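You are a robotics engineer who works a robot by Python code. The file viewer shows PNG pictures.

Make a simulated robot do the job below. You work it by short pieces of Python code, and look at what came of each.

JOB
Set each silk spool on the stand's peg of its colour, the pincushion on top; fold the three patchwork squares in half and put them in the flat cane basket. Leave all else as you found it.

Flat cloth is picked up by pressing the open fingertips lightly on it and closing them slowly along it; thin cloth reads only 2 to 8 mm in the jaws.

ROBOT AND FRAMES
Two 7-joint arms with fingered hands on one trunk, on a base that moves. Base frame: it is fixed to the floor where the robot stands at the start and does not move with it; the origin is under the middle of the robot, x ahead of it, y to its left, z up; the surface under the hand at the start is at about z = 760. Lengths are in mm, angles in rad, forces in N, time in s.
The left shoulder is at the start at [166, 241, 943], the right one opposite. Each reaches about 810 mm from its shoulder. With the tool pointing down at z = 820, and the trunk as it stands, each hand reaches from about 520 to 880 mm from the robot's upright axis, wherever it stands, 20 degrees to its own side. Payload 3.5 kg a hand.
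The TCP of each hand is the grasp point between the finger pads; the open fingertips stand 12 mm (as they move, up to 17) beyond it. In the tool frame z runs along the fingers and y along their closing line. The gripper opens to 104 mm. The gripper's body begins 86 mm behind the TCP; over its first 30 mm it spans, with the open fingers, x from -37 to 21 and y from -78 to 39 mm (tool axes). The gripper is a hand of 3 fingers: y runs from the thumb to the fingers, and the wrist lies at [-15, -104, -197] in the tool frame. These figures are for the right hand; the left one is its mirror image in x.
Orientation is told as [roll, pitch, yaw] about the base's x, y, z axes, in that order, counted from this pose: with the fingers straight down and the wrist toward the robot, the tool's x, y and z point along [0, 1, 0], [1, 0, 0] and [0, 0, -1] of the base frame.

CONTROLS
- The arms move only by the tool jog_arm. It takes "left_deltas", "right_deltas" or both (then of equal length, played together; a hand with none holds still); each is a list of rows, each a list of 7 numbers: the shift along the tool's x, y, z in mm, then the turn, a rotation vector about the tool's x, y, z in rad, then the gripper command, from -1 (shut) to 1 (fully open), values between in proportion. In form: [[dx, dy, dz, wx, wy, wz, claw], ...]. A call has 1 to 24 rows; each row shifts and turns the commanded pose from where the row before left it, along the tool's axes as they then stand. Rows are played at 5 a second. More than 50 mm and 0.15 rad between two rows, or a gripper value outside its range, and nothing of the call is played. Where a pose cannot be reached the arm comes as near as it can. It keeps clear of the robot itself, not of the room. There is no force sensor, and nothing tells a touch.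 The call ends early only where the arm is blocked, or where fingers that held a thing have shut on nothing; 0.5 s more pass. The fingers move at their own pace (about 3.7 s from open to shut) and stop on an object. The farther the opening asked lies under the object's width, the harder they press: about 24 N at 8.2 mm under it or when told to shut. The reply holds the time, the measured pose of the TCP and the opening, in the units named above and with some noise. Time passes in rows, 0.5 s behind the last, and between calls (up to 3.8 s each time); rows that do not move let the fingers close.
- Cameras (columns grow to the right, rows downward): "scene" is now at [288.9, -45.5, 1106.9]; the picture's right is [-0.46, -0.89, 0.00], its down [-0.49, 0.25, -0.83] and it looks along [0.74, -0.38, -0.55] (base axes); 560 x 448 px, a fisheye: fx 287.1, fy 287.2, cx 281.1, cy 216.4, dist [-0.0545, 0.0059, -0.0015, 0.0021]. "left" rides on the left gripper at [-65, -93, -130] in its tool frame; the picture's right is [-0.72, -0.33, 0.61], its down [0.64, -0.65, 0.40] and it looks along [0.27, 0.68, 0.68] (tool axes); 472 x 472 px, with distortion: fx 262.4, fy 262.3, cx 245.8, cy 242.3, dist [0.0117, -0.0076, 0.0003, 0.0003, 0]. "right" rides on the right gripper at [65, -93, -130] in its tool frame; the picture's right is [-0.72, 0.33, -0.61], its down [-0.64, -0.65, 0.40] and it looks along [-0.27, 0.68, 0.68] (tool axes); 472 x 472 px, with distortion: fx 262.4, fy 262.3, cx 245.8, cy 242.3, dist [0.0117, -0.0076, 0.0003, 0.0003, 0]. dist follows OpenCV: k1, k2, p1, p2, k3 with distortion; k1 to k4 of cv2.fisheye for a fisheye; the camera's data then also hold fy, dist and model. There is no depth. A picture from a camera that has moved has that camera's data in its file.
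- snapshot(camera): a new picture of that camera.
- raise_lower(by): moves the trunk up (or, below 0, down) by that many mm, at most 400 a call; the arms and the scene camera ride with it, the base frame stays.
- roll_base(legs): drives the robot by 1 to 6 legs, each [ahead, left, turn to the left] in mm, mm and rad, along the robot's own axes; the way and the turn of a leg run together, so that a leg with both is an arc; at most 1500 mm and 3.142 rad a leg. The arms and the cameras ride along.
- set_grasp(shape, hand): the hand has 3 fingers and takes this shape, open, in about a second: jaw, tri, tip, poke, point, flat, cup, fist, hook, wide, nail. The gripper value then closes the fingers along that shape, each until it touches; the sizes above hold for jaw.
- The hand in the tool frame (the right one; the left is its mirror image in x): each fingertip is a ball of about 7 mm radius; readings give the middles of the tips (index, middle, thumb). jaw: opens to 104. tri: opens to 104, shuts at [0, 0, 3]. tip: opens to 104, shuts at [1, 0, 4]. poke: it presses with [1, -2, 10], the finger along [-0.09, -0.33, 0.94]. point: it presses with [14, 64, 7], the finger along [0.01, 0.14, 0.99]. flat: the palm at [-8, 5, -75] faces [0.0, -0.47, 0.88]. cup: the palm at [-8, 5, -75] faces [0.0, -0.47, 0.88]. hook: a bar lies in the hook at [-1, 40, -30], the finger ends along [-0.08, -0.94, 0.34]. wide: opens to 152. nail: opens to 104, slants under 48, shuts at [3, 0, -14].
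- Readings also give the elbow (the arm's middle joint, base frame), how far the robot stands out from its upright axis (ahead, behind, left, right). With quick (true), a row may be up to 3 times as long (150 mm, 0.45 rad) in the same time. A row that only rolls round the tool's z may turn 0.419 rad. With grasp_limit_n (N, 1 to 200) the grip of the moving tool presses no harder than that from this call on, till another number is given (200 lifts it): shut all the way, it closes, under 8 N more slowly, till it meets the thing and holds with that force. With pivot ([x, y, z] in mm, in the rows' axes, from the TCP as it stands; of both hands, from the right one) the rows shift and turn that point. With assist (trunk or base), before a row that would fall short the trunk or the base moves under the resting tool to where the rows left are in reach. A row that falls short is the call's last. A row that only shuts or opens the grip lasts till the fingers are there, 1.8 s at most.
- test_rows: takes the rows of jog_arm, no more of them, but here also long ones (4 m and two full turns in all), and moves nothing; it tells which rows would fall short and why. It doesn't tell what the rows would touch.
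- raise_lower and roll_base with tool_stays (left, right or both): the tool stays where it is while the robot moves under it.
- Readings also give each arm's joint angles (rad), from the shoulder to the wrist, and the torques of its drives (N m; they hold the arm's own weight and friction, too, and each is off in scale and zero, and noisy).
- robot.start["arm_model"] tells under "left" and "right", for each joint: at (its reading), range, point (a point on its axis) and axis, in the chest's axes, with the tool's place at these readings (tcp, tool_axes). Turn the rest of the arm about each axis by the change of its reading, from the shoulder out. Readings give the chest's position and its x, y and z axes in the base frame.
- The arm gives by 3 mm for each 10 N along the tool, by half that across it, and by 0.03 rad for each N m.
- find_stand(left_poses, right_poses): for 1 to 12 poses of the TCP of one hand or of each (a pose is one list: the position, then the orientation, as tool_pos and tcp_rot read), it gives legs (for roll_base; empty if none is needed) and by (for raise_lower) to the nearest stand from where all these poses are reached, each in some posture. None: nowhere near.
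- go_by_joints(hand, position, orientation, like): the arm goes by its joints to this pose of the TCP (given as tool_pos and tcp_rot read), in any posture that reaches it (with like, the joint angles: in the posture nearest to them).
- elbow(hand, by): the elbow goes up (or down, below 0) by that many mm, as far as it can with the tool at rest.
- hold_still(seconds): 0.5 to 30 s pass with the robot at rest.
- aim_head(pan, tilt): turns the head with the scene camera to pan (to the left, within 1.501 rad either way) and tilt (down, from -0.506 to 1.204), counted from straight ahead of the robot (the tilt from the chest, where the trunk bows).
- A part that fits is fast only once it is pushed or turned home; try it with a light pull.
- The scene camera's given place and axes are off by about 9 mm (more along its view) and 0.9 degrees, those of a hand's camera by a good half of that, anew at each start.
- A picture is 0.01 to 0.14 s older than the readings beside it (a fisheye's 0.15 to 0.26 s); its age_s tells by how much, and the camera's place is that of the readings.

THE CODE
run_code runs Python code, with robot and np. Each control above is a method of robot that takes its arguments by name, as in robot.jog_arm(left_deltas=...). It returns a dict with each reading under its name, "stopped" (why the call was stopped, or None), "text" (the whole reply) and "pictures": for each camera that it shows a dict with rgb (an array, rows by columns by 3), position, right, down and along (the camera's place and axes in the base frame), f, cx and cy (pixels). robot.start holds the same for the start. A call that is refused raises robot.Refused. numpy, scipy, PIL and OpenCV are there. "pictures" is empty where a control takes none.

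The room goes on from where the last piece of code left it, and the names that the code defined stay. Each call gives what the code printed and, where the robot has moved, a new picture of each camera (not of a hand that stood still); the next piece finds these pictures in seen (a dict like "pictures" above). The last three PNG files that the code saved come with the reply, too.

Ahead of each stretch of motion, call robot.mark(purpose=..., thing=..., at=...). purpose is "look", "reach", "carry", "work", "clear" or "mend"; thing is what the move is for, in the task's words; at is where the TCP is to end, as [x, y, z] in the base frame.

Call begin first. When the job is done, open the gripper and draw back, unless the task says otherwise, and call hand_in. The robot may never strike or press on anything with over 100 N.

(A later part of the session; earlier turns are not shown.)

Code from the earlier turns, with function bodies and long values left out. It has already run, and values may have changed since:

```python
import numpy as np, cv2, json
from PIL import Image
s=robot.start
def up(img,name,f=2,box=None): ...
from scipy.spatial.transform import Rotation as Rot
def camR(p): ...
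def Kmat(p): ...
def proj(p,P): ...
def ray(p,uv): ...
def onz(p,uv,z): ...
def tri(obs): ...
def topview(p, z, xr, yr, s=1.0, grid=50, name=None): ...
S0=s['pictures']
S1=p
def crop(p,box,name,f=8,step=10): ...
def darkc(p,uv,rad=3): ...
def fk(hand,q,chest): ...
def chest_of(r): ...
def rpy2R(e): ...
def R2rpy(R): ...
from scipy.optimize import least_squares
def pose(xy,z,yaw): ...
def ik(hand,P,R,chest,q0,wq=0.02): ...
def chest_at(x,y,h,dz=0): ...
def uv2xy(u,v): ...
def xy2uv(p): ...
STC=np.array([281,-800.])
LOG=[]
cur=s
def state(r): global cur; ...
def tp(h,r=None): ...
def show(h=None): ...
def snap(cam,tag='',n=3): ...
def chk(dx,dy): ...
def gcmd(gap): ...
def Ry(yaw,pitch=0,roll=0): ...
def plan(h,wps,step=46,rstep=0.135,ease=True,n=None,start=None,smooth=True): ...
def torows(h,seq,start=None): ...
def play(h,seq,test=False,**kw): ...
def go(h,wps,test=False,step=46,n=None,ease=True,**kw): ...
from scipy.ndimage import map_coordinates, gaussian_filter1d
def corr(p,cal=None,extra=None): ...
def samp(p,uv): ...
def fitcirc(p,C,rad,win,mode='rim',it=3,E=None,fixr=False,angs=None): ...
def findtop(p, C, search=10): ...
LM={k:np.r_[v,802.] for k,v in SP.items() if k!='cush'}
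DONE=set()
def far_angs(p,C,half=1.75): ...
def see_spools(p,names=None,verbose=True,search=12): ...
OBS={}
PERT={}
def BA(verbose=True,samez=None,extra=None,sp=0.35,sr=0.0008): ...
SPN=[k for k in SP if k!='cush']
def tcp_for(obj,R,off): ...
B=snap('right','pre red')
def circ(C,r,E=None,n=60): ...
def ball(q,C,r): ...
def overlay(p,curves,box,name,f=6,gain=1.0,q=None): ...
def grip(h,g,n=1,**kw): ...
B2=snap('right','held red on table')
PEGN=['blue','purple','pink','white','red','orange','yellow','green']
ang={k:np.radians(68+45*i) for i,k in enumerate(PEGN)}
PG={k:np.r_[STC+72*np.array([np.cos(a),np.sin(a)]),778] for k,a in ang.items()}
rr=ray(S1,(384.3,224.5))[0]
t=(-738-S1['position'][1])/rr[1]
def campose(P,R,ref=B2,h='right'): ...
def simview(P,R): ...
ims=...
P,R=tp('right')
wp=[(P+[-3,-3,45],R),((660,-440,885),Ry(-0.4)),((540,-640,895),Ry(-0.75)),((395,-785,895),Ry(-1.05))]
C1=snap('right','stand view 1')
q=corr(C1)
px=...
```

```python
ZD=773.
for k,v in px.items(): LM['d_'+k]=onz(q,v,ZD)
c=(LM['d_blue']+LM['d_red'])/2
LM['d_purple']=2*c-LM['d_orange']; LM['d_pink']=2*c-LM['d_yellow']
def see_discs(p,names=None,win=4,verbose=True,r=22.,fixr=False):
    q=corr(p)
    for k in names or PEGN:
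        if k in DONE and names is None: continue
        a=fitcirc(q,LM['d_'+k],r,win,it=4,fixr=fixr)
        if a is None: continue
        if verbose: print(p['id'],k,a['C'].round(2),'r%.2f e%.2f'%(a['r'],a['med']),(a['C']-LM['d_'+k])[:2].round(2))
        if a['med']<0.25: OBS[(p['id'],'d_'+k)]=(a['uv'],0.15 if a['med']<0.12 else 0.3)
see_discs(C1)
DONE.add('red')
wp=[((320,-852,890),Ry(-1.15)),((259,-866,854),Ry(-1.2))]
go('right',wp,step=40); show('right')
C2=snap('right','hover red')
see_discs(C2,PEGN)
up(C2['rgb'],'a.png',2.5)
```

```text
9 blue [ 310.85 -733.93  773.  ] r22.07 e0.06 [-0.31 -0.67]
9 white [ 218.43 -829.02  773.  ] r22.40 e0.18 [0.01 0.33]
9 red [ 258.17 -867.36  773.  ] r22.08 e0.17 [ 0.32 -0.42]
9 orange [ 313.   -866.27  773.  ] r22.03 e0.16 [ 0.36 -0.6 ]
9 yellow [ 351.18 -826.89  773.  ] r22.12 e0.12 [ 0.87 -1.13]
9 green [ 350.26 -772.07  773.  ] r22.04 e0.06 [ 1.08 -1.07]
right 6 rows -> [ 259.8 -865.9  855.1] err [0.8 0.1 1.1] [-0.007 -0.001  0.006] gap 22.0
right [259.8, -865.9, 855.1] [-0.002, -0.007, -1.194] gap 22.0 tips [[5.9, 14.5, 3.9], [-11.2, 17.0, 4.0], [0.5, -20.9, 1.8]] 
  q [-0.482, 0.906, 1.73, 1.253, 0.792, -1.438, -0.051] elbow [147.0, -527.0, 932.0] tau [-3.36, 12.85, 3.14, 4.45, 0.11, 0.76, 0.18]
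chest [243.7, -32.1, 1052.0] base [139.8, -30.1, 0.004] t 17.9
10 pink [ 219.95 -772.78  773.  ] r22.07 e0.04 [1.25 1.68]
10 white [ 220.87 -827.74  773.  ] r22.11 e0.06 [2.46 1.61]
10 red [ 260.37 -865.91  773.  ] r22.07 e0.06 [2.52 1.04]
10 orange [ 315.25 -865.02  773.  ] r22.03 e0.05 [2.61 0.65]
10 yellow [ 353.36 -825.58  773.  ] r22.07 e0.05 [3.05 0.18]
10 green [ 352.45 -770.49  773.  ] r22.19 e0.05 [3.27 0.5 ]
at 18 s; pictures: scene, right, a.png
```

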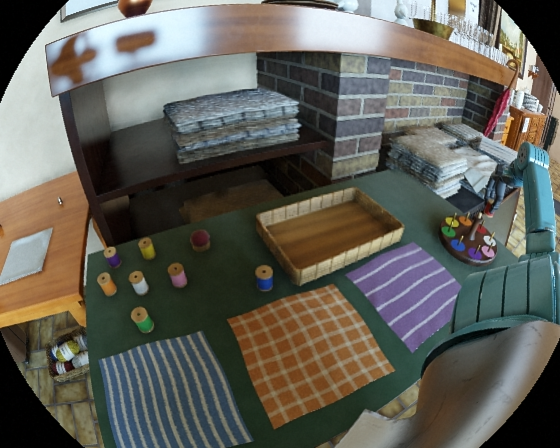

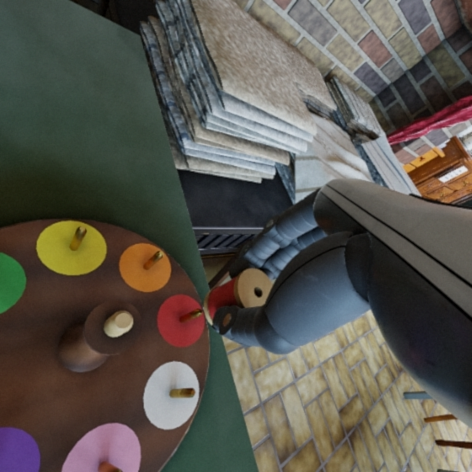

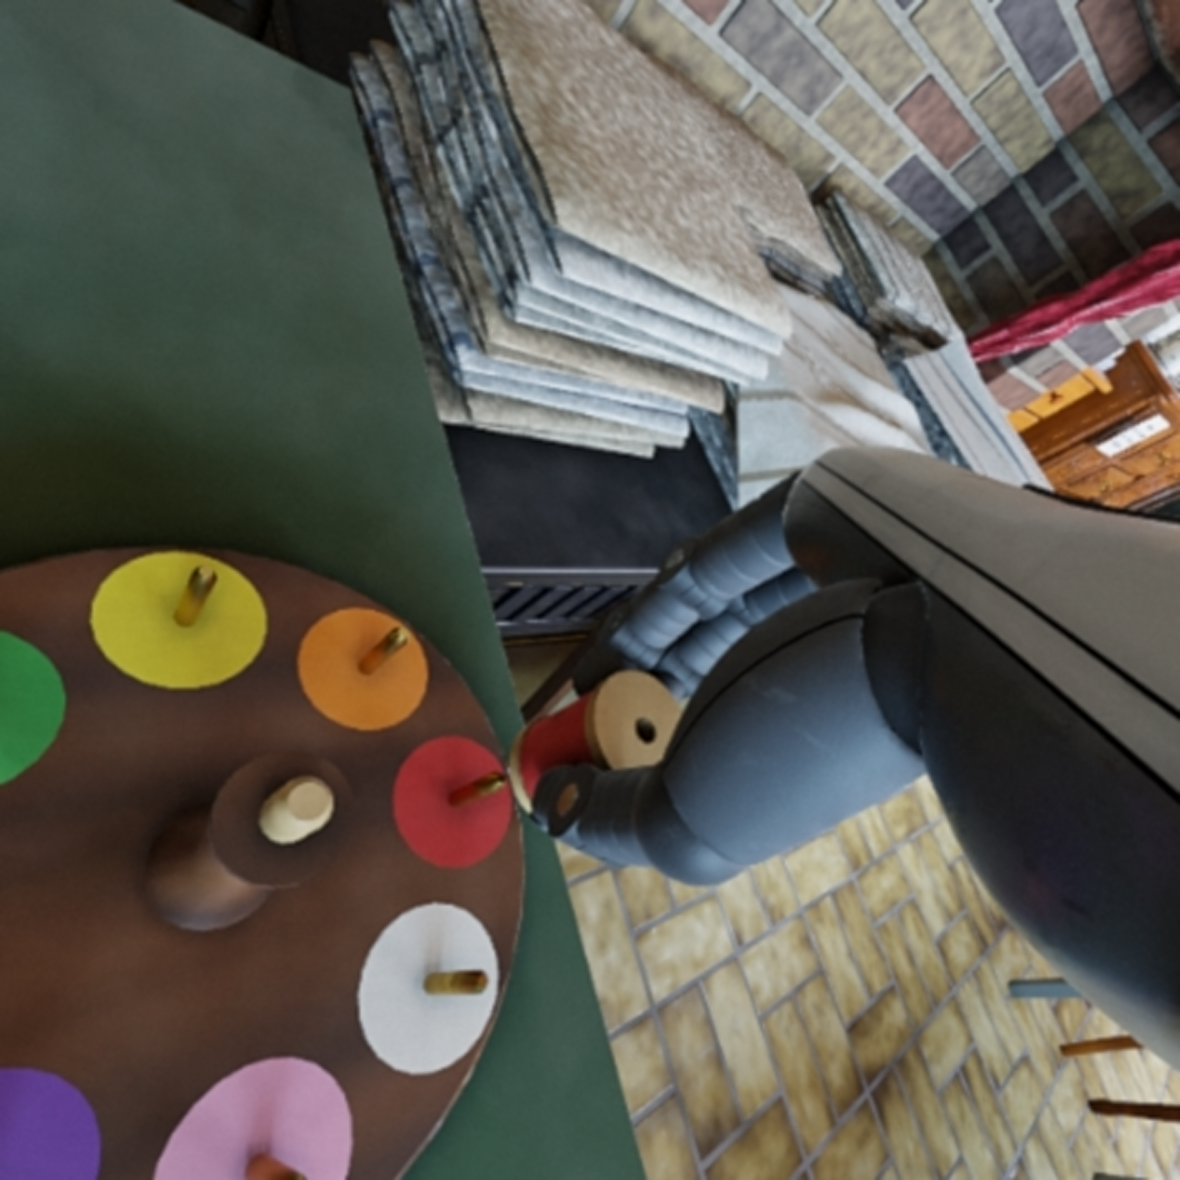

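```python
def octa(Ld):
    ks=[k for k in PEGN if 'd_'+k in Ld]; Z=np.array([Ld['d_'+k][0]+1j*Ld['d_'+k][1] for k in ks]); w=np.exp(1j*np.radians(45)*np.array([PEGN.index(k) for k in ks]))
    A_=np.stack([np.ones(len(ks)),w],1); co=np.linalg.lstsq(A_,Z,rcond=None)[0]; e=Z-A_@co
    octa.co=co
    return np.r_[e.real,e.imag]/0.05
DN=['d_'+k for k in PEGN]
BA(samez=[SPN,DN],extra=octa)
octa({k:v for k,v in LM.items() if any(kk==k for _,kk in OBS)}); print('centre',octa.co[0],'R',abs(octa.co[1]),np.degrees(np.angle(octa.co[1])))
from matplotlib.path import Path
```

```text
right [-0.28 -0.33 -1.79] [-1.6  2.8 -2.4] sd [2.15 2.17 2.16] [1.3 1.4 1.4]
left [ 0.84 -0.04  1.04] [-2.8 -1.3  2.3] sd [2.29 2.3  2.29] [2.9 3.5 2.8]
scene [-0.  0.  0.] [ 0.  0. -0.] sd [5.4 5.4 5.4] [10.8 10.8 10.8]
blue [ 613.19 -353.52  797.78] [2.16 1.94 2.37]
d_blue [ 312.46 -732.86  776.92] [2.01 2.13 2.55]
d_green [ 351.2  -770.34  776.91] [2.05 2.22 2.55]
d_orange [ 314.59 -863.02  776.92] [2.   2.43 2.55]
d_pink [ 221.05 -772.48  776.91] [1.95 2.18 2.55]
d_red [ 260.68 -863.9   776.91] [1.96 2.42 2.55]
d_white [ 221.93 -826.4   776.92] [1.95 2.31 2.55]
d_yellow [ 352.08 -824.29  776.92] [2.04 2.35 2.55]
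green [ 700.09 -121.09  797.77] [2.22 2.04 2.37]
orange [835.7  -98.01 797.78] [2.3  2.13 2.37]
pink [ 744.14 -236.23  797.77] [2.19 2.01 2.37]
purple [ 904.93 -143.48  797.77] [2.34 2.14 2.37]
red [ 718.17 -333.79  797.78] [2.16 1.97 2.37]
white [ 785.5  -160.74  797.79] [2.23 2.06 2.37]
yellow [ 865.59 -226.04  797.77] [2.28 2.06 2.37]
 pic 1 right 7 rms 0.10 max 0.21 [-0.06 -0.08  0.01] [0.  0.1 0.3]
 pic 2 left 6 rms 0.05 max 0.08 [-0.02 -0.06 -0.02] [ 0.1 -0.1 -0.1]
 pic 4 right 6 rms 0.08 max 0.15 [ 0.09  0.2  -0.02] [-0.2  0.1 -0.1]
 pic 5 left 4 rms 0.05 max 0.08 [0.04 0.06 0.03] [-0.1  0.1  0.2]
 pic 6 right 7 rms 0.06 max 0.14 [ 0.03 -0.02  0.04] [-0.1  0.  -0.2]
 pic 7 right 4 rms 0.03 max 0.06 [-0.06 -0.09 -0.05] [ 0.2 -0.  -0. ]
 pic 9 right 6 rms 0.11 max 0.35 [-0.11  0.03  0.07] [ 0.2 -0.2  0. ]
 pic 10 right 6 rms 0.06 max 0.15 [ 0.11 -0.04 -0.07] [-0.2  0.1  0.1]
centre (286.5692743329132-798.3776530403435j) R 70.45159426837019 68.4351614469574
Traceback (most recent call last):
  File "code21", line 10, in <module>
    from matplotlib.path import Path
ModuleNotFoundError: No module named 'matplotlib'
at 18 s; pictures: none, as the robot has not moved
```

```python
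def toolcam(p,h='right'):
    # camera of picture p expressed in the tool frame (calibrated mount)
    P,R=tp(h,p['r']); q=corr(p); o=dict(q); o['position']=R.T@(q['position']-P)
    for k in('right','down','along'): o[k]=R.T@q[k]
    return o
tcs=[toolcam(p) for p in LOG if p['cam']=='right']
print(np.array([t['position'] for t in tcs]).round(2)); print(np.array([t['along'] for t in tcs]).round(4))
SD=dict(rt=15.,t=3.,rh=3.15,H=40.,rf=16.)
THUMB=np.array([(209,322),(212,309),(221,303),(232,303),(243,305),(260,303),(266,293),(271,281),(283,266),(320,238),(400,240),(400,400),(209,400)],np.int32)
THUMBO=np.array([(197,345),(205,330),(225,326),(240,321),(258,317),(266,293),(271,281),(283,266),(320,238),(400,240),(400,400),(197,400)],np.int32)
def spool_pts(x,q,sd,ref):
    # x: top centre (3) + tilt (2); axis points from top to bottom (tool +z)
    ax=np.array([x[3],x[4],1.]);ax/=np.linalg.norm(ax); d=ref-q['position']; e1=d-ax*(d@ax); e1/=np.linalg.norm(e1); e2=np.cross(ax,e1)
    dist=np.linalg.norm((d-ax*(d@ax)))
    out=[];grp=[]
    def arc(z,r,a0,a1,n,g):
        a=np.linspace(a0,a1,n); c=x[:3]+ax*z
        f=lambda a:c+r*(np.cos(a)[:,None]*e1+np.sin(a)[:,None]*e2)
        out.append(np.stack([f(a),f(a+0.01)],1)); grp.extend([g]*n)
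    arc(0,sd['rf'],-1.7,1.7,50,0); arc(sd['t'],sd['rf'],np.pi-1.1,np.pi+1.1,30,1); arc(0,sd['rh'],0,6.1,30,2)
    arc(sd['H']-sd['t'],sd['rt'],np.pi-1.1,np.pi+1.1,30,3); arc(sd['H'],sd['rf'],np.pi-1.3,np.pi+1.3,30,4)
    b=np.pi-np.arccos(sd['rt']/dist)
    for sg in(-1,1):
        z=np.linspace(14,33,16); c=x[:3]+sd['rt']*(np.cos(b)*e1+sg*np.sin(b)*e2)
        out.append(np.stack([c+z[:,None]*ax,c+(z[:,None]+.1)*ax],1)); grp.extend([5]*16)
    return np.concatenate(out),np.array(grp)
def fit_held(p,x0,zsig=0.3,mask=THUMB,free=(),tsig=0.05,name=None,wins=(4,2.5,1.6,1.3),h='right',zp=None):
    q=toolcam(p,h); x=np.array(x0,float); sd=dict(SD); zp=x0[2] if zp is None else zp
    for win in wins:
        ref=x[:3].copy(); S,grp=spool_pts(x,q,sd,ref); uv=proj(q,S); T=uv[:,1]-uv[:,0]; T/=np.linalg.norm(T,axis=1)[:,None]; N=np.stack([-T[:,1],T[:,0]],1); U=uv[:,0]
        ok=np.array([cv2.pointPolygonTest(mask,(float(a),float(b)),False)<0 for a,b in U])
        t=np.linspace(-win,win,41); I=samp(p,U[:,None]+N[:,None]*t[None,:,None]); g=np.linalg.norm(gaussian_filter1d(I,0.35/(t[1]-t[0]),axis=1,order=1,mode='nearest'),axis=-1)/(t[1]-t[0])
        j=(g*np.exp(-0.5*(t/win/1.2)**2)).argmax(1); gm=g[np.arange(len(j)),j]; ok&=(j>3)&(j<37)&(gm>5)
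        Ept=U+N*t[j][:,None]; w=np.clip(gm/25,0,1)**.5
        def f(y):
            s2=dict(sd); s2.update(zip(free,y[5:])); u=proj(q,spool_pts(y[:5],q,s2,ref)[0][:,0])
            return np.r_[(w*((u-Ept)*N).sum(1))[ok]/0.5,(y[2]-zp)/zsig,y[3:5]/tsig]
        o=least_squares(f,np.r_[x,[sd[k] for k in free]],loss='cauchy',f_scale=0.7); x=o.x[:5]; sd.update(zip(free,o.x[5:]))
    ax=np.array([x[3],x[4],1.]);ax/=np.linalg.norm(ax); bot=x[:3]+ax*sd['H']; e=o.fun[:ok.sum()]*0.5
    print('top',x[:3].round(2),'tilt',x[3:].round(3),'bottom',bot.round(2),{k:round(float(sd[k]),2) for k in free},'n',np.bincount(grp[ok],minlength=6),'med',np.round([np.median(e[grp[ok]==g_]) if (grp[ok]==g_).any() else 0 for g_ in range(6)],2))
    if name:
        box=(185,250,295,345); im=overlay(p,[],box,None,9,1.4,q); u=proj(q,spool_pts(x,q,sd,x[:3])[0][:,0])
        for a,b,k in zip(u,Ept,ok):
            if k:
                cv2.circle(im,tuple(np.round((b-box[:2]+.5)*9-.5).astype(int).tolist()),2,(255,0,255),-1)
            cv2.circle(im,tuple(np.round((a-box[:2]+.5)*9-.5).astype(int).tolist()),1,(0,255,0),-1)
        Image.fromarray(im).save(name)
    return dict(x=x,top=x[:3],bot=bot,ax=ax,sd=sd)
P,R=tp('right',B['r']); t0=R.T@(LM['red']-P); a0=R.T@[0,0,-1]; print('expected',t0.round(2),a0.round(3),(t0+40*a0).round(2))
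F=fit_held(B,np.r_[t0,a0[:2]],zsig=0.02,mask=THUMBO,free=('rt','t','rh','rf'),name='a.png')
SD.update(F['sd'])
F=fit_held(B,np.r_[t0,a0[:2]],zsig=3,mask=THUMBO)
for p in(B2,C1,C2):
    for zs in(0.2,3): F=fit_held(p,np.r_[t0+[-1.7,0,0],a0[:2]],zsig=zs,name='b.png')
```

```text
[[  64.99  -94.7  -131.68]
 [  65.24  -94.67 -131.57]
 [  65.04  -94.77 -131.6 ]
 [  65.12  -94.76 -131.64]
 [  65.12  -94.76 -131.64]
 [  65.19  -94.31 -131.47]
 [  65.02  -93.88 -131.76]]
[[-0.2694  0.6834  0.6784]
 [-0.2706  0.6835  0.6779]
 [-0.2695  0.6836  0.6783]
 [-0.2702  0.6841  0.6774]
 [-0.2704  0.6837  0.6776]
 [-0.2709  0.6846  0.6768]
 [-0.2705  0.6837  0.6778]]
expected [ -2.88   0.18 -11.28] [-0.003 -0.007  1.   ] [-3.   -0.1  28.71]
top [ -3.08   0.05 -11.28] tilt [-0.002 -0.007] bottom [-3.18 -0.21 28.71] {'rt': 15.51, 't': 3.97, 'rh': 3.3, 'rf': 16.06} n [24 30 30 28 24 16] med [-0.   -0.   -0.01  0.23 -0.05  0.08]
top [ -3.09   0.07 -11.26] tilt [-0.002 -0.007] bottom [-3.19 -0.2  28.74] {} n [24 30 30 28 24 16] med [-0.   -0.   -0.    0.24 -0.05  0.09]
top [ -4.91   0.55 -11.75] tilt [-0.006 -0.014] bottom [-5.15 -0.03 28.25] {} n [22 16 30 17 19 16] med [ 0.    0.03  0.    0.28 -0.05  0.14]
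top [ -4.81   0.38 -11.96] tilt [-0.007 -0.014] bottom [-5.08 -0.19 28.03] {} n [22 16 30 17 19 16] med [-0.01  0.   -0.    0.26 -0.07  0.14]
top [ -5.4    0.96 -11.99] tilt [ 0.006 -0.01 ] bottom [-5.17  0.56 28.01] {} n [22 16 30 17 19 16] med [ 0.11 -0.   -0.06 -0.06  0.06  0.07]
top [ -5.33   0.84 -12.14] tilt [ 0.005 -0.009] bottom [-5.14  0.46 27.86] {} n [22 16 30 17 19 16] med [ 0.07 -0.02 -0.07 -0.06  0.05  0.07]
top [ -5.03   1.38 -11.9 ] tilt [-0.022 -0.036] bottom [-5.92 -0.07 28.06] {} n [23 16 30 16 18 16] med [ 0.12 -0.01 -0.    0.06 -0.03  0.13]
top [ -4.92   1.19 -12.14] tilt [-0.024 -0.035] bottom [-5.86 -0.22 27.82] {} n [23 16 30 16 18 16] med [ 0.07 -0.   -0.06  0.07 -0.05  0.13]
at 18 s; pictures: a.png, b.png
```

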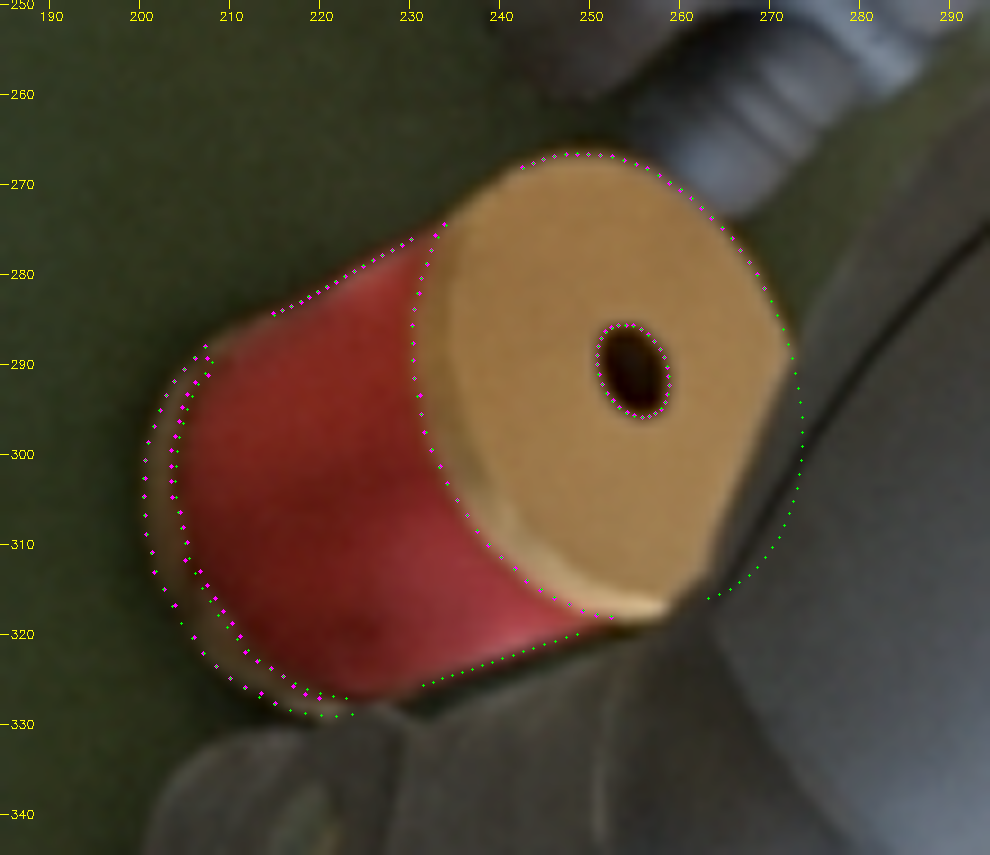

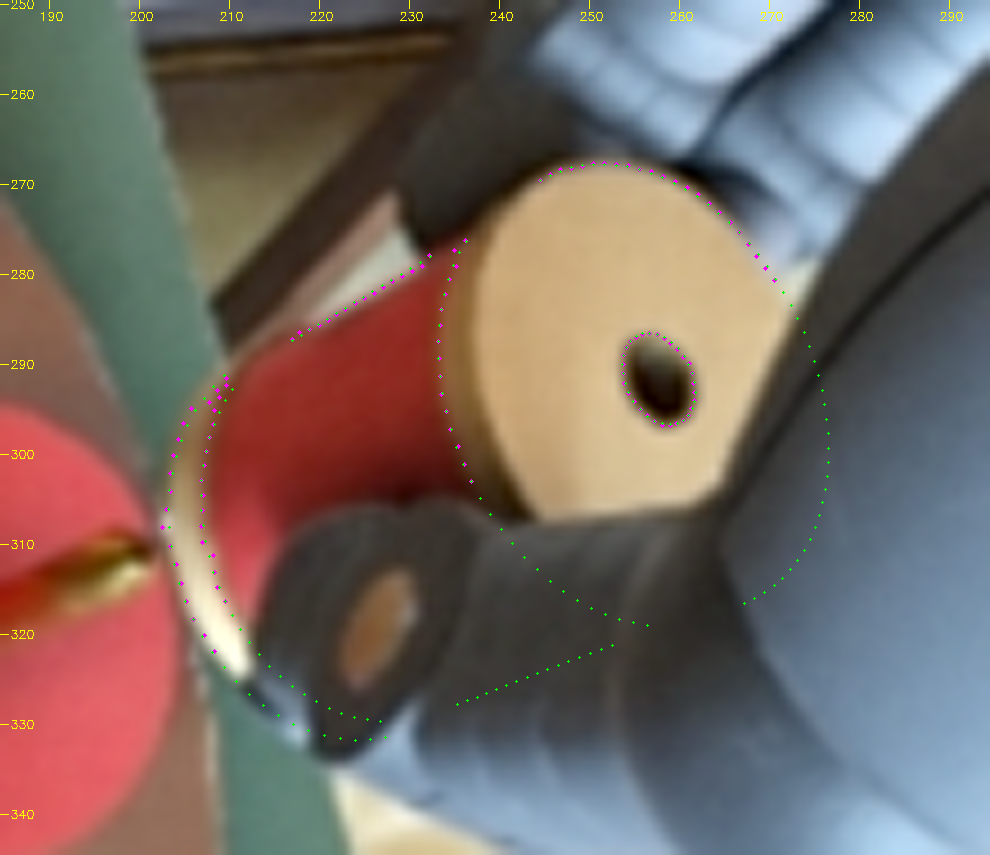

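```python
for i in range(3):
    r=robot.snapshot(camera='right'); print(r.keys() if i==0 else '',r['pictures']['right']['position'],r['pictures']['right']['along'],r.get('right_tool_pos'),r.get('right_tcp_rot'))
print(C2['position'],C2['r']['right_tool_pos'],C2['r']['right_tcp_rot'])
def pegcurves(C,hh=32,r=2.75,rt=1.6,tap=6):
    return [circ(C,21.7),circ(C,r),circ(C+[0,0,hh-tap],r),circ(C+[0,0,hh],rt)]
cs=sum([pegcurves(LM['d_'+k]) for k in('red','white','orange','yellow','green')],[])
overlay(C2,cs,(30,210,215,440),'a.png',6,q=corr(C2,extra=PERT[10]))
overlay(C1,cs,(140,315,310,472),'b.png',7,q=corr(C1,extra=PERT[9]));
```

```text
dict_keys(['stopped', 'text', 'taken', 'pictures']) [ 285.2 -755.1  984.9] [ 0.0034 -0.7392 -0.6735] None None
 [ 285.2 -755.1  984.9] [ 0.0034 -0.7392 -0.6735] None None
 [ 285.2 -755.1  984.9] [ 0.0034 -0.7392 -0.6735] None None
[ 285.2 -755.1  984.9] [259.8, -865.9, 855.1] [-0.002, -0.007, -1.194]
at 18 s; pictures: a.png, b.png
```

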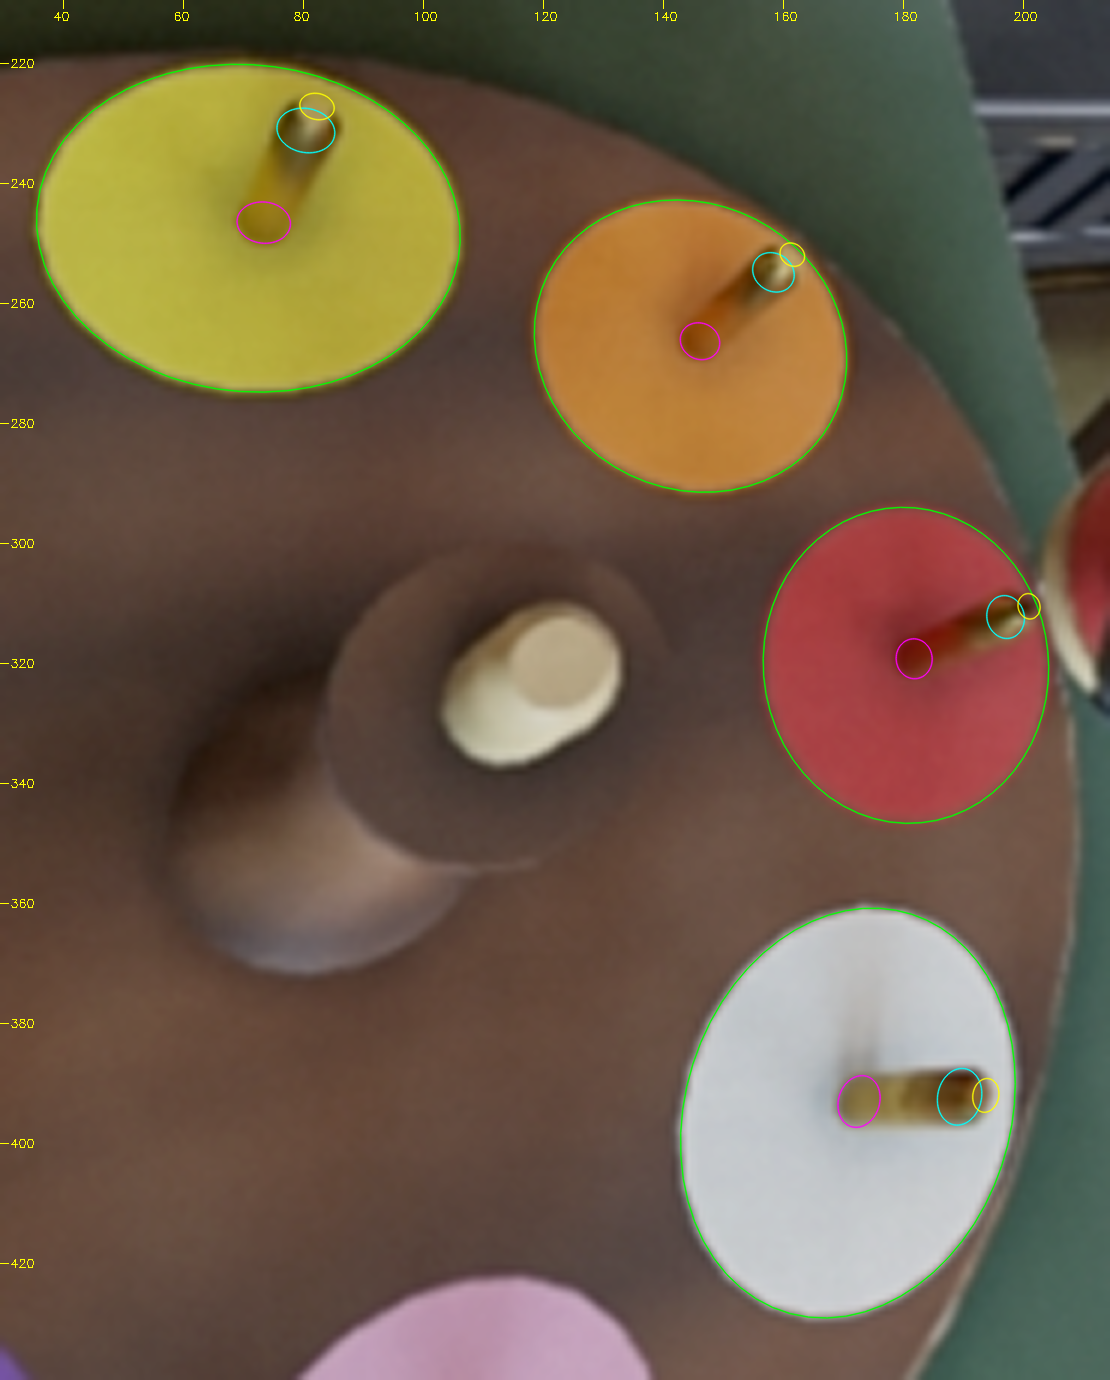

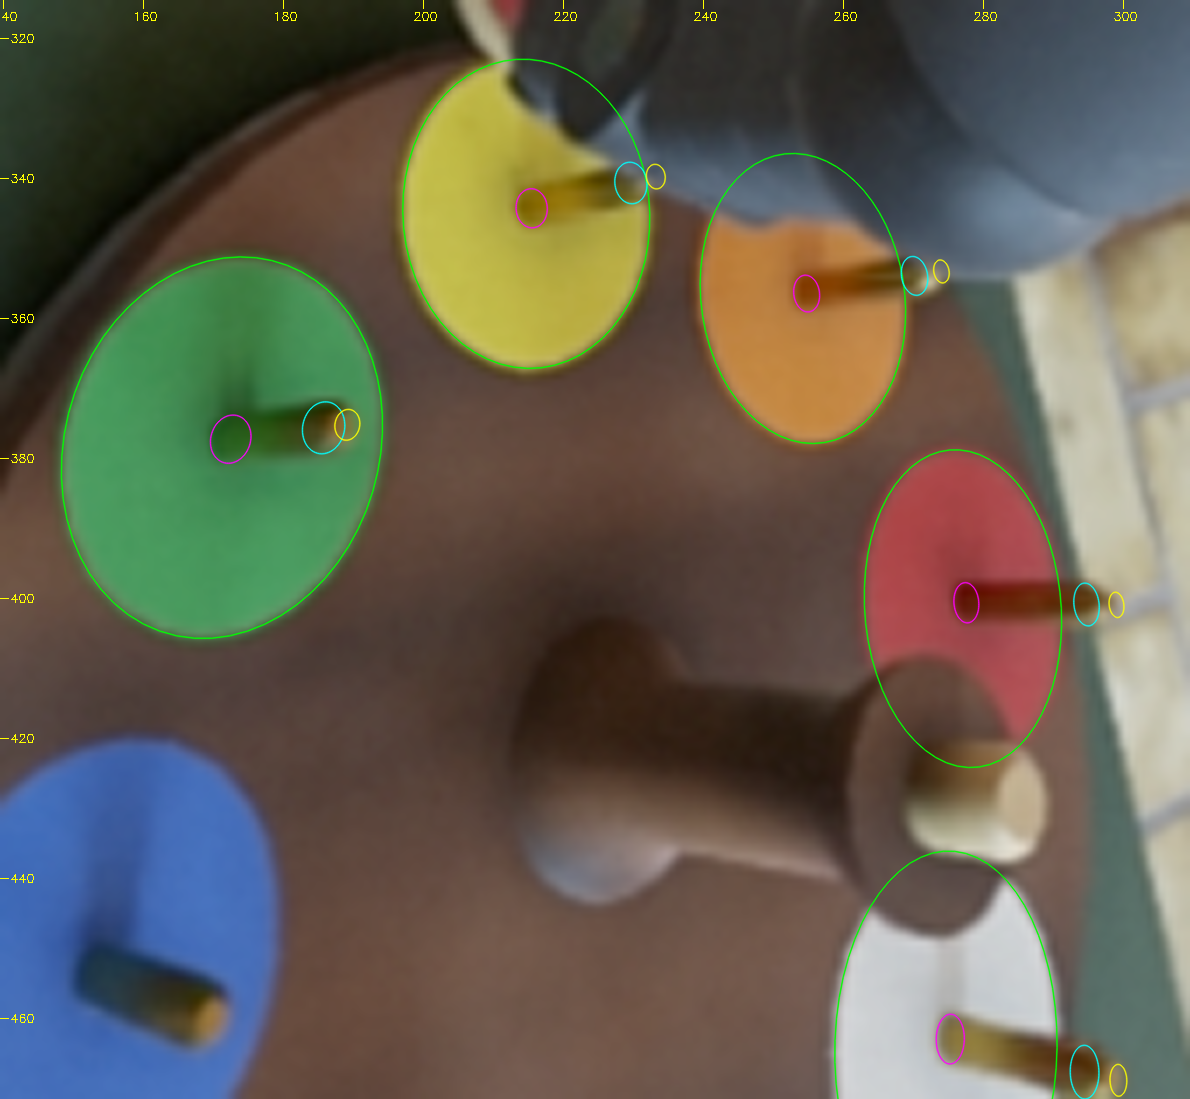

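```python
p0=S0['right']; P_,R_=tp('right',s); MOUNT={}
for h in('right','left'):
    P_,R_=tp(h,s); MOUNT[h]=(R_.T@(S0[h]['position']-P_),R_.T@camR(S0[h]))
ms=[(tp('right',p['r'])[1].T@(p['position']-tp('right',p['r'])[0]),tp('right',p['r'])[1].T@camR(p)) for p in LOG[:8] if p['cam']=='right']
MOUNT['right']=(np.mean([m[0] for m in ms],0),Rot.from_matrix(np.array([m[1] for m in ms])).mean().as_matrix()); print(MOUNT['right'])
def settled(p):
    t,M=MOUNT[p['cam']]; R=Rot.from_matrix(camR(p)@M.T).as_matrix(); return p['position']-R@t,R
def toolcam(p,h='right'):
    P,R=settled(p); q=corr(p); o=dict(q); o['position']=R.T@(q['position']-P)
    for k in('right','down','along'): o[k]=R.T@q[k]
    return o
for p in(B2,C1,C2): print(settled(p)[0].round(2),R2rpy(settled(p)[1]).round(4),p['r']['right_tool_pos'],p['r']['right_tcp_rot'])
ims=[]
for p in(B2,C1,C2):
    F=fit_held(p,np.r_[t0+[-1.7,0.3,-0.6],a0[:2]],zsig=0.3,name='t.png'); ims.append(np.array(Image.open('t.png'))[150:800,100:520])
Image.fromarray(np.hstack(ims)).save('a.png')
import os; os.remove('t.png')
```

```text
(array([  64.20547771,  -93.62045258, -130.44613006]), array([[-0.71853097, -0.64223837, -0.26691406],
       [ 0.32842293, -0.65161134,  0.68376973],
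       [-0.61306738,  0.40364903,  0.67912874]]))
[ 718.68 -330.93  786.46] [ 0.0031 -0.0075 -0.1478] [718.7, -330.9, 786.4] [0.003, -0.007, -0.147]
[ 393.62 -785.27  895.37] [ 5.0000e-04  2.6000e-03 -1.0558e+00] [393.4, -784.7, 895.3] [0.002, 0.004, -1.056]
[ 259.98 -866.75  855.28] [-0.0018 -0.0075 -1.195 ] [259.8, -865.9, 855.1] [-0.002, -0.007, -1.194]
top [ -4.78   0.42 -11.89] tilt [-0.007 -0.015] bottom [-5.05 -0.18 28.1 ] {} n [22 16 30 17 19 16] med [-0.    0.01  0.    0.26 -0.07  0.14]
top [ -5.31   0.35 -11.94] tilt [ 0.007 -0.011] bottom [-5.04 -0.11 28.06] {} n [22 16 30 17 19 16] med [ 0.1  -0.01 -0.06 -0.06  0.06  0.07]
top [ -4.79   0.4  -11.91] tilt [-0.024 -0.037] bottom [-5.73 -1.06 28.05] {} n [23 16 30 16 18 16] med [ 0.06 -0.   -0.06  0.07 -0.06  0.13]
at 18 s; pictures: a.png
```

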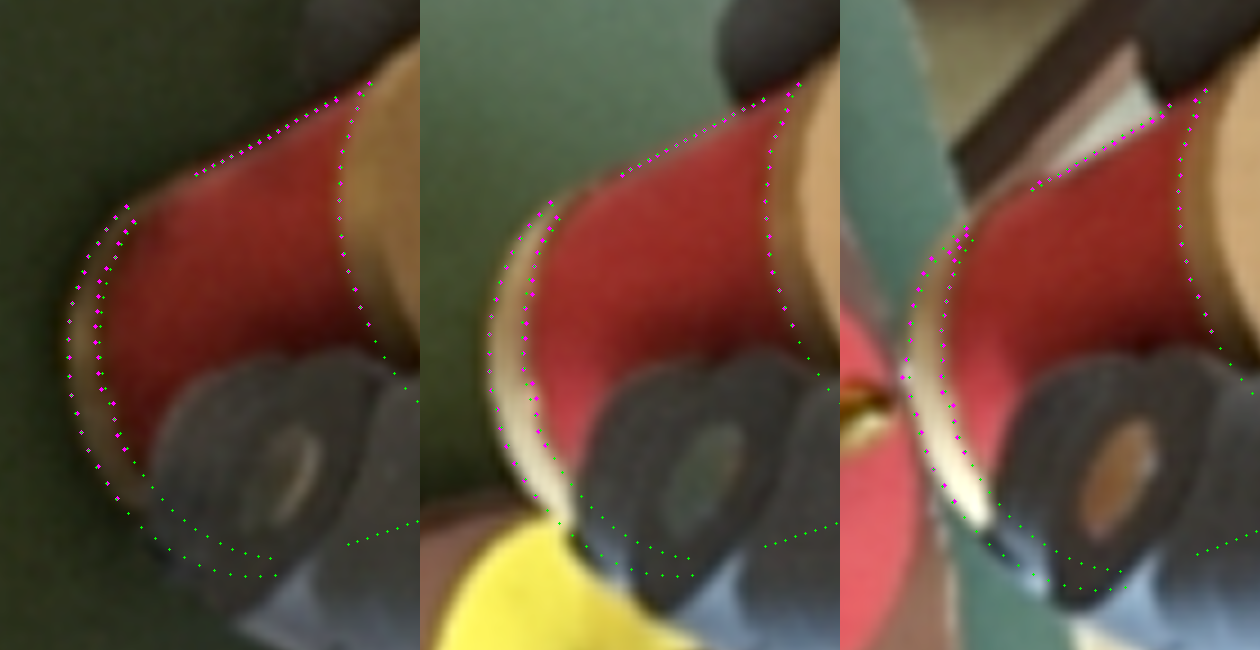

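```python
import inspect
def tp(h,r=None):
    if r is None:
        r=cur
        for p in LOG[::-1]:
            if p['r']['clock']!=cur['clock']: break
            if p['cam']==h: return settled(p)
    return np.array(r[h+'_tool_pos'],float),rpy2R(r[h+'_tcp_rot'])
def fit_held(p,x0,zsig=0.3,mask=THUMB,tsig=0.02,name=None,wins=(4,2.5,1.6,1.3),h='right',gw=(1,1,1,1,1,0.35)):
    q=toolcam(p,h); x=np.array(x0,float); sd=dict(SD); xp=x.copy()
    for win in wins:
        ref=x[:3].copy(); S,grp=spool_pts(x,q,sd,ref); uv=proj(q,S); T=uv[:,1]-uv[:,0]; T/=np.linalg.norm(T,axis=1)[:,None]; N=np.stack([-T[:,1],T[:,0]],1); U=uv[:,0]
        ok=np.array([cv2.pointPolygonTest(mask,(float(a),float(b)),False)<0 for a,b in U])
        t=np.linspace(-win,win,41); I=samp(p,U[:,None]+N[:,None]*t[None,:,None]); g=np.linalg.norm(gaussian_filter1d(I,0.35/(t[1]-t[0]),axis=1,order=1,mode='nearest'),axis=-1)/(t[1]-t[0])
        j=(g*np.exp(-0.5*(t/win/1.2)**2)).argmax(1); gm=g[np.arange(len(j)),j]; ok&=(j>3)&(j<37)&(gm>5)
        Ept=U+N*t[j][:,None]; w=np.clip(gm/25,0,1)**.5*np.array(gw)[grp]
        def f(y):
            u=proj(q,spool_pts(y,q,sd,ref)[0][:,0])
            return np.r_[(w*((u-Ept)*N).sum(1))[ok]/0.7,(y[2]-xp[2])/zsig,(y[3:5]-xp[3:5])/tsig]
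        o=least_squares(f,x,loss='soft_l1',f_scale=0.7); x=o.x
    ax=np.array([x[3],x[4],1.]);ax/=np.linalg.norm(ax); bot=x[:3]+ax*sd['H']; e=((proj(q,spool_pts(x,q,sd,ref)[0][:,0])-Ept)*N).sum(1)[ok]
    print('top',x[:3].round(2),'tilt',x[3:].round(3),'bottom',bot.round(2),'n',np.bincount(grp[ok],minlength=6),'med',np.round([np.median(e[grp[ok]==g_]) if (grp[ok]==g_).any() else 0 for g_ in range(6)],2))
    if name:
        box=(170,250,295,350); im=overlay(p,[],box,None,8,1.3,q); u=proj(q,spool_pts(x,q,sd,x[:3])[0][:,0])
        for a in u: cv2.circle(im,tuple(np.round((a-box[:2]+.5)*8-.5).astype(int).tolist()),1,(0,255,0),-1)
        Image.fromarray(im).save(name)
    return dict(x=x,top=x[:3],bot=bot,ax=ax,sd=sd)
Fs=[fit_held(p,[-4.8,0.4,-11.8,-0.005,-0.012]) for p in(B2,C1,C2)]
HB=np.mean([f['bot'] for f in Fs],0); HA=np.mean([f['ax'] for f in Fs],0); HA/=np.linalg.norm(HA)
def upright(R,ax):
    a=R@ax; v=np.cross(a,[0,0,-1.]); return Rot.from_rotvec(v).as_matrix()@R
P,R=tp('right'); peg=LM['d_red']
print('bottom-peg',(P+R@HB-peg).round(2),'axis',(R@HA).round(3))
Rn=upright(R,HA); T=peg+[0,0,32.5]-Rn@HB
go('right',[(T+[0,0,8],Rn),(T,Rn)],n=3)
C3=snap('right','over red'); F=fit_held(C3,Fs[0]['x'],name='a.png'); see_discs(C3,['white','orange','yellow','red'],r=21.7,win=2)
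P,R=tp('right'); print('bottom-peg',(P+R@HB-peg).round(2),(P+R@F['bot']-peg).round(2),'axis',(R@HA).round(3))
```

```text
top [ -4.78   0.46 -11.83] tilt [-0.005 -0.013] bottom [-4.96 -0.07 28.17] n [22 16 30 17 19 16] med [ 0.01  0.01 -0.    0.32 -0.11  0.22]
top [ -5.36   0.42 -11.83] tilt [ 0.009 -0.008] bottom [-5.01  0.12 28.16] n [22 16 30 17 19 16] med [ 0.06 -0.04 -0.06 -0.19  0.01  0.13]
top [ -4.84   0.45 -11.8 ] tilt [-0.014 -0.027] bottom [-5.38 -0.64 28.19] n [23 16 30 17 18 16] med [ 0.04 -0.01 -0.03 -0.03  0.01  0.49]
bottom-peg [-5.51 -4.76 50.2 ] axis [-0.008  0.006 -1.   ]
right 3 rows -> [ 265.4 -860.9  837.5] err [ 0.1  0.9 -0.1] [ 0.001  0.004 -0.001] gap 21.8
top [ -4.65   0.28 -11.82] tilt [-0.022 -0.036] bottom [-5.53 -1.14 28.14] n [23 16 30 16 18 16] med [ 0.02 -0.05 -0.06  0.32 -0.16  0.43]
11 white [ 222.5  -826.75  776.92] r21.73 e0.07 [ 0.57 -0.35]
11 orange [ 315.35 -863.41  776.92] r21.69 e0.07 [ 0.76 -0.39]
11 yellow [ 352.86 -824.62  776.92] r21.71 e0.06 [ 0.78 -0.33]
11 red [ 261.36 -864.32  776.91] r21.71 e0.08 [ 0.68 -0.42]
bottom-peg [ 0.23  0.18 32.51] [-0.5   0.91 32.53] axis [-0.005 -0.    -1.   ]
at 19 s; pictures: scene, right, a.png
```

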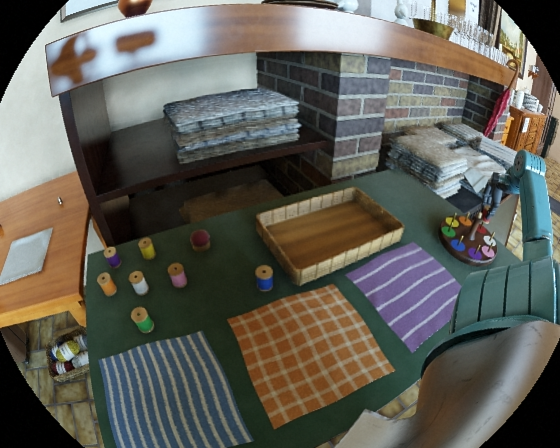

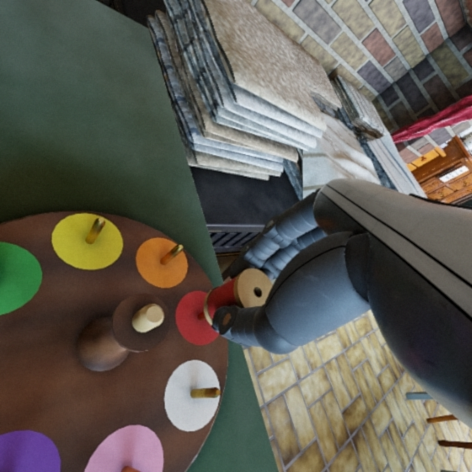

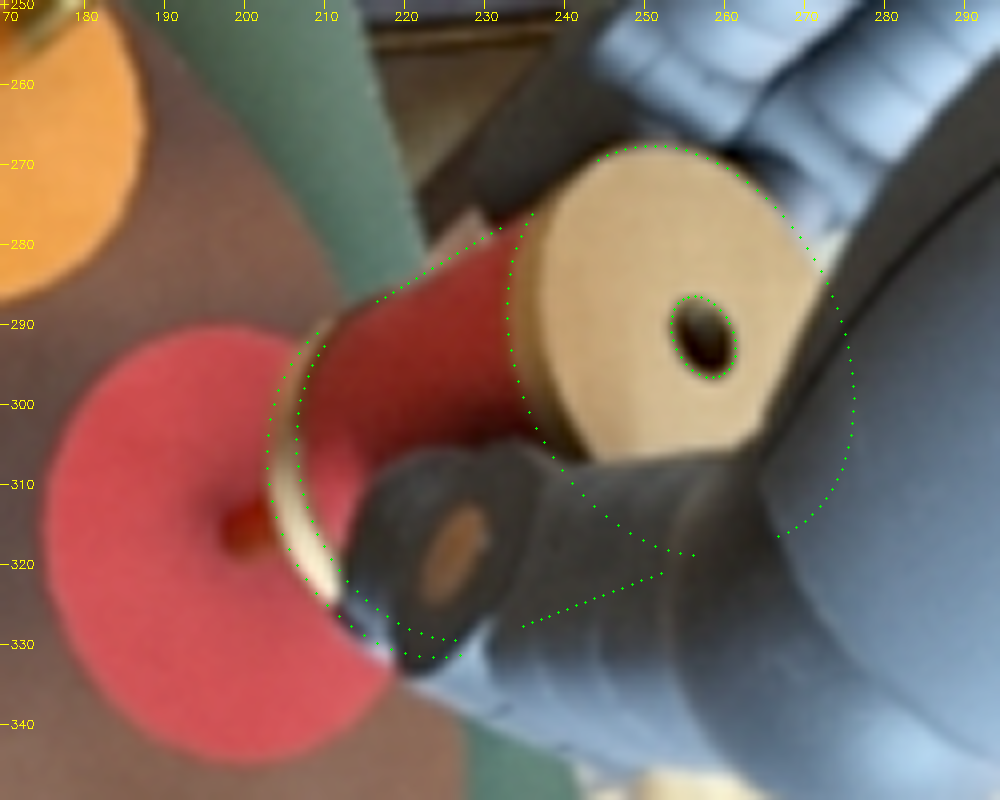

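```python
P,R=tp('right'); d=np.array([0.8,-0.9,0])
play('right',[(P+d+[0,0,-1.5],R,-1),(P+d+[0,0,-4.5],R,-1),(P+d+[0,0,-9],R,-1)]); show('right')
C4=snap('right','entering red'); F=fit_held(C4,F['x'],zsig=2,name='a.png'); see_discs(C4,['white','orange','yellow','red'],r=21.7,win=2)
P,R=tp('right'); print('bottom-peg',(P+R@F['bot']-peg).round(2))
```

```text
right 3 rows -> [ 266.2 -861.5  828.6] err [-0.2  1.   0. ] [ 0.001 -0.001 -0.   ] gap 21.8
right [266.2, -861.5, 828.6] [0.0, -0.014, -1.196] gap 21.8 tips [[5.9, 14.5, 3.9], [-11.2, 17.0, 4.0], [0.5, -20.9, 1.8]] 
  q [-0.436, 0.853, 1.655, 1.29, 0.78, -1.388, -0.03] elbow [145.0, -519.0, 915.0] tau [-3.24, 13.14, 3.27, 4.45, 0.08, 0.96, 0.04]
chest [243.7, -31.9, 1052.0] base [139.7, -30.1, 0.004] t 20.0
top [ -4.65   0.18 -11.87] tilt [-0.018 -0.045] bottom [-5.37 -1.61 28.08] n [23 16 30 16 19 16] med [ 0.03 -0.03 -0.03  0.22 -0.1   0.35]
12 white [ 222.39 -826.25  776.92] r21.66 e0.05 [0.46 0.15]
12 orange [ 314.96 -862.85  776.92] r21.61 e0.07 [0.38 0.17]
12 yellow [ 352.33 -824.21  776.92] r21.65 e0.06 [0.25 0.08]
12 red [ 261.13 -863.78  776.91] r21.65 e0.11 [0.45 0.12]
bottom-peg [ 0.14  0.88 23.54]
at 20 s; pictures: scene, right, a.png
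```

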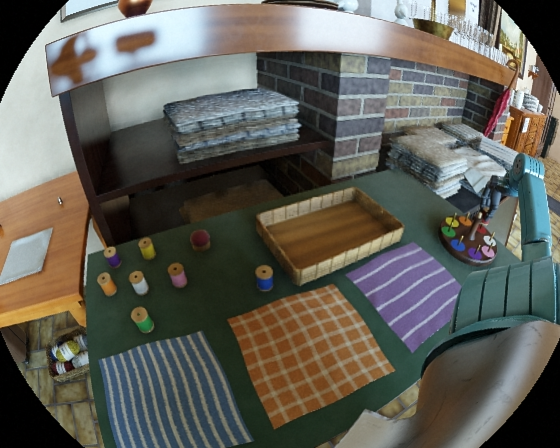

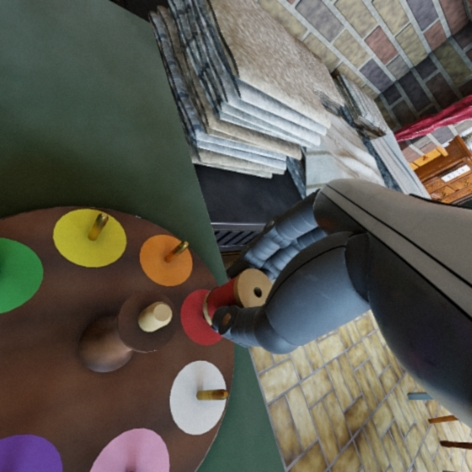

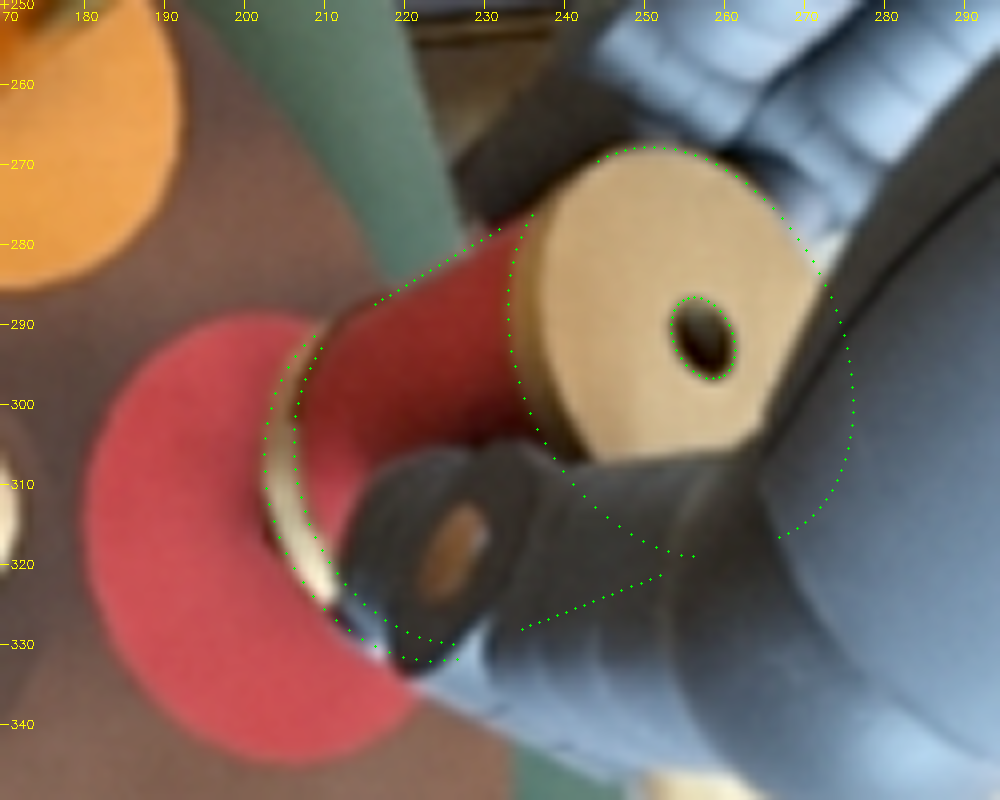

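```python
P,R=tp('right')
play('right',[(P+[0,0,-z],R,-1) for z in(5,12,19,22.8)])
robot.mark(purpose="clear",thing="red silk spool",at=[266,-862,885])
grip('right',gcmd(50)); show('right')
C5=snap('right','red placed'); F=fit_held(C5,F['x'],zsig=3,name='a.png',mask=THUMBO); see_discs(C5,['white','orange','yellow'],r=21.7,win=2)
P,R=tp('right'); print('bottom-peg',(P+R@F['bot']-peg).round(2),(P+R@F['top']-peg).round(2),R@F['ax'])
```

```text
right 4 rows -> [ 266.  -861.4  806.7] err [-0.3  0.8  0.9] [-0.002 -0.001  0.002] gap 21.8
right [265.8, -861.4, 805.7] [0.0, -0.014, -1.196] gap 48.9 tips [[5.5, 32.4, 3.5], [-11.5, 31.6, 4.1], [-0.1, -33.4, 2.9]] 
  q [-0.408, 0.822, 1.609, 1.281, 0.773, -1.339, -0.04] elbow [145.0, -513.0, 906.0] tau [-3.75, 13.84, 3.41, 4.33, 0.15, 0.71, 0.1]
chest [243.7, -32.0, 1052.0] base [139.7, -30.1, 0.004] t 22.6
top [ -5.32   0.09 -12.08] tilt [ 0.001 -0.008] bottom [-5.26 -0.21 27.92] n [22 27 30 25 23 16] med [-0.06  0.01 -0.07  0.13  0.01  0.2 ]
13 white [ 222.19 -826.8   776.92] r21.75 e0.06 [ 0.26 -0.4 ]
13 orange [ 315.3  -863.6   776.92] r21.71 e0.07 [ 0.71 -0.58]
13 yellow [ 352.84 -824.73  776.92] r21.74 e0.06 [ 0.76 -0.44]
bottom-peg [ 0.49 -0.4   1.11] [ 0.36 -0.16 41.11] [ 0.00338035 -0.00593337 -0.99997668]
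at 23 s; pictures: scene, right, a.png
```

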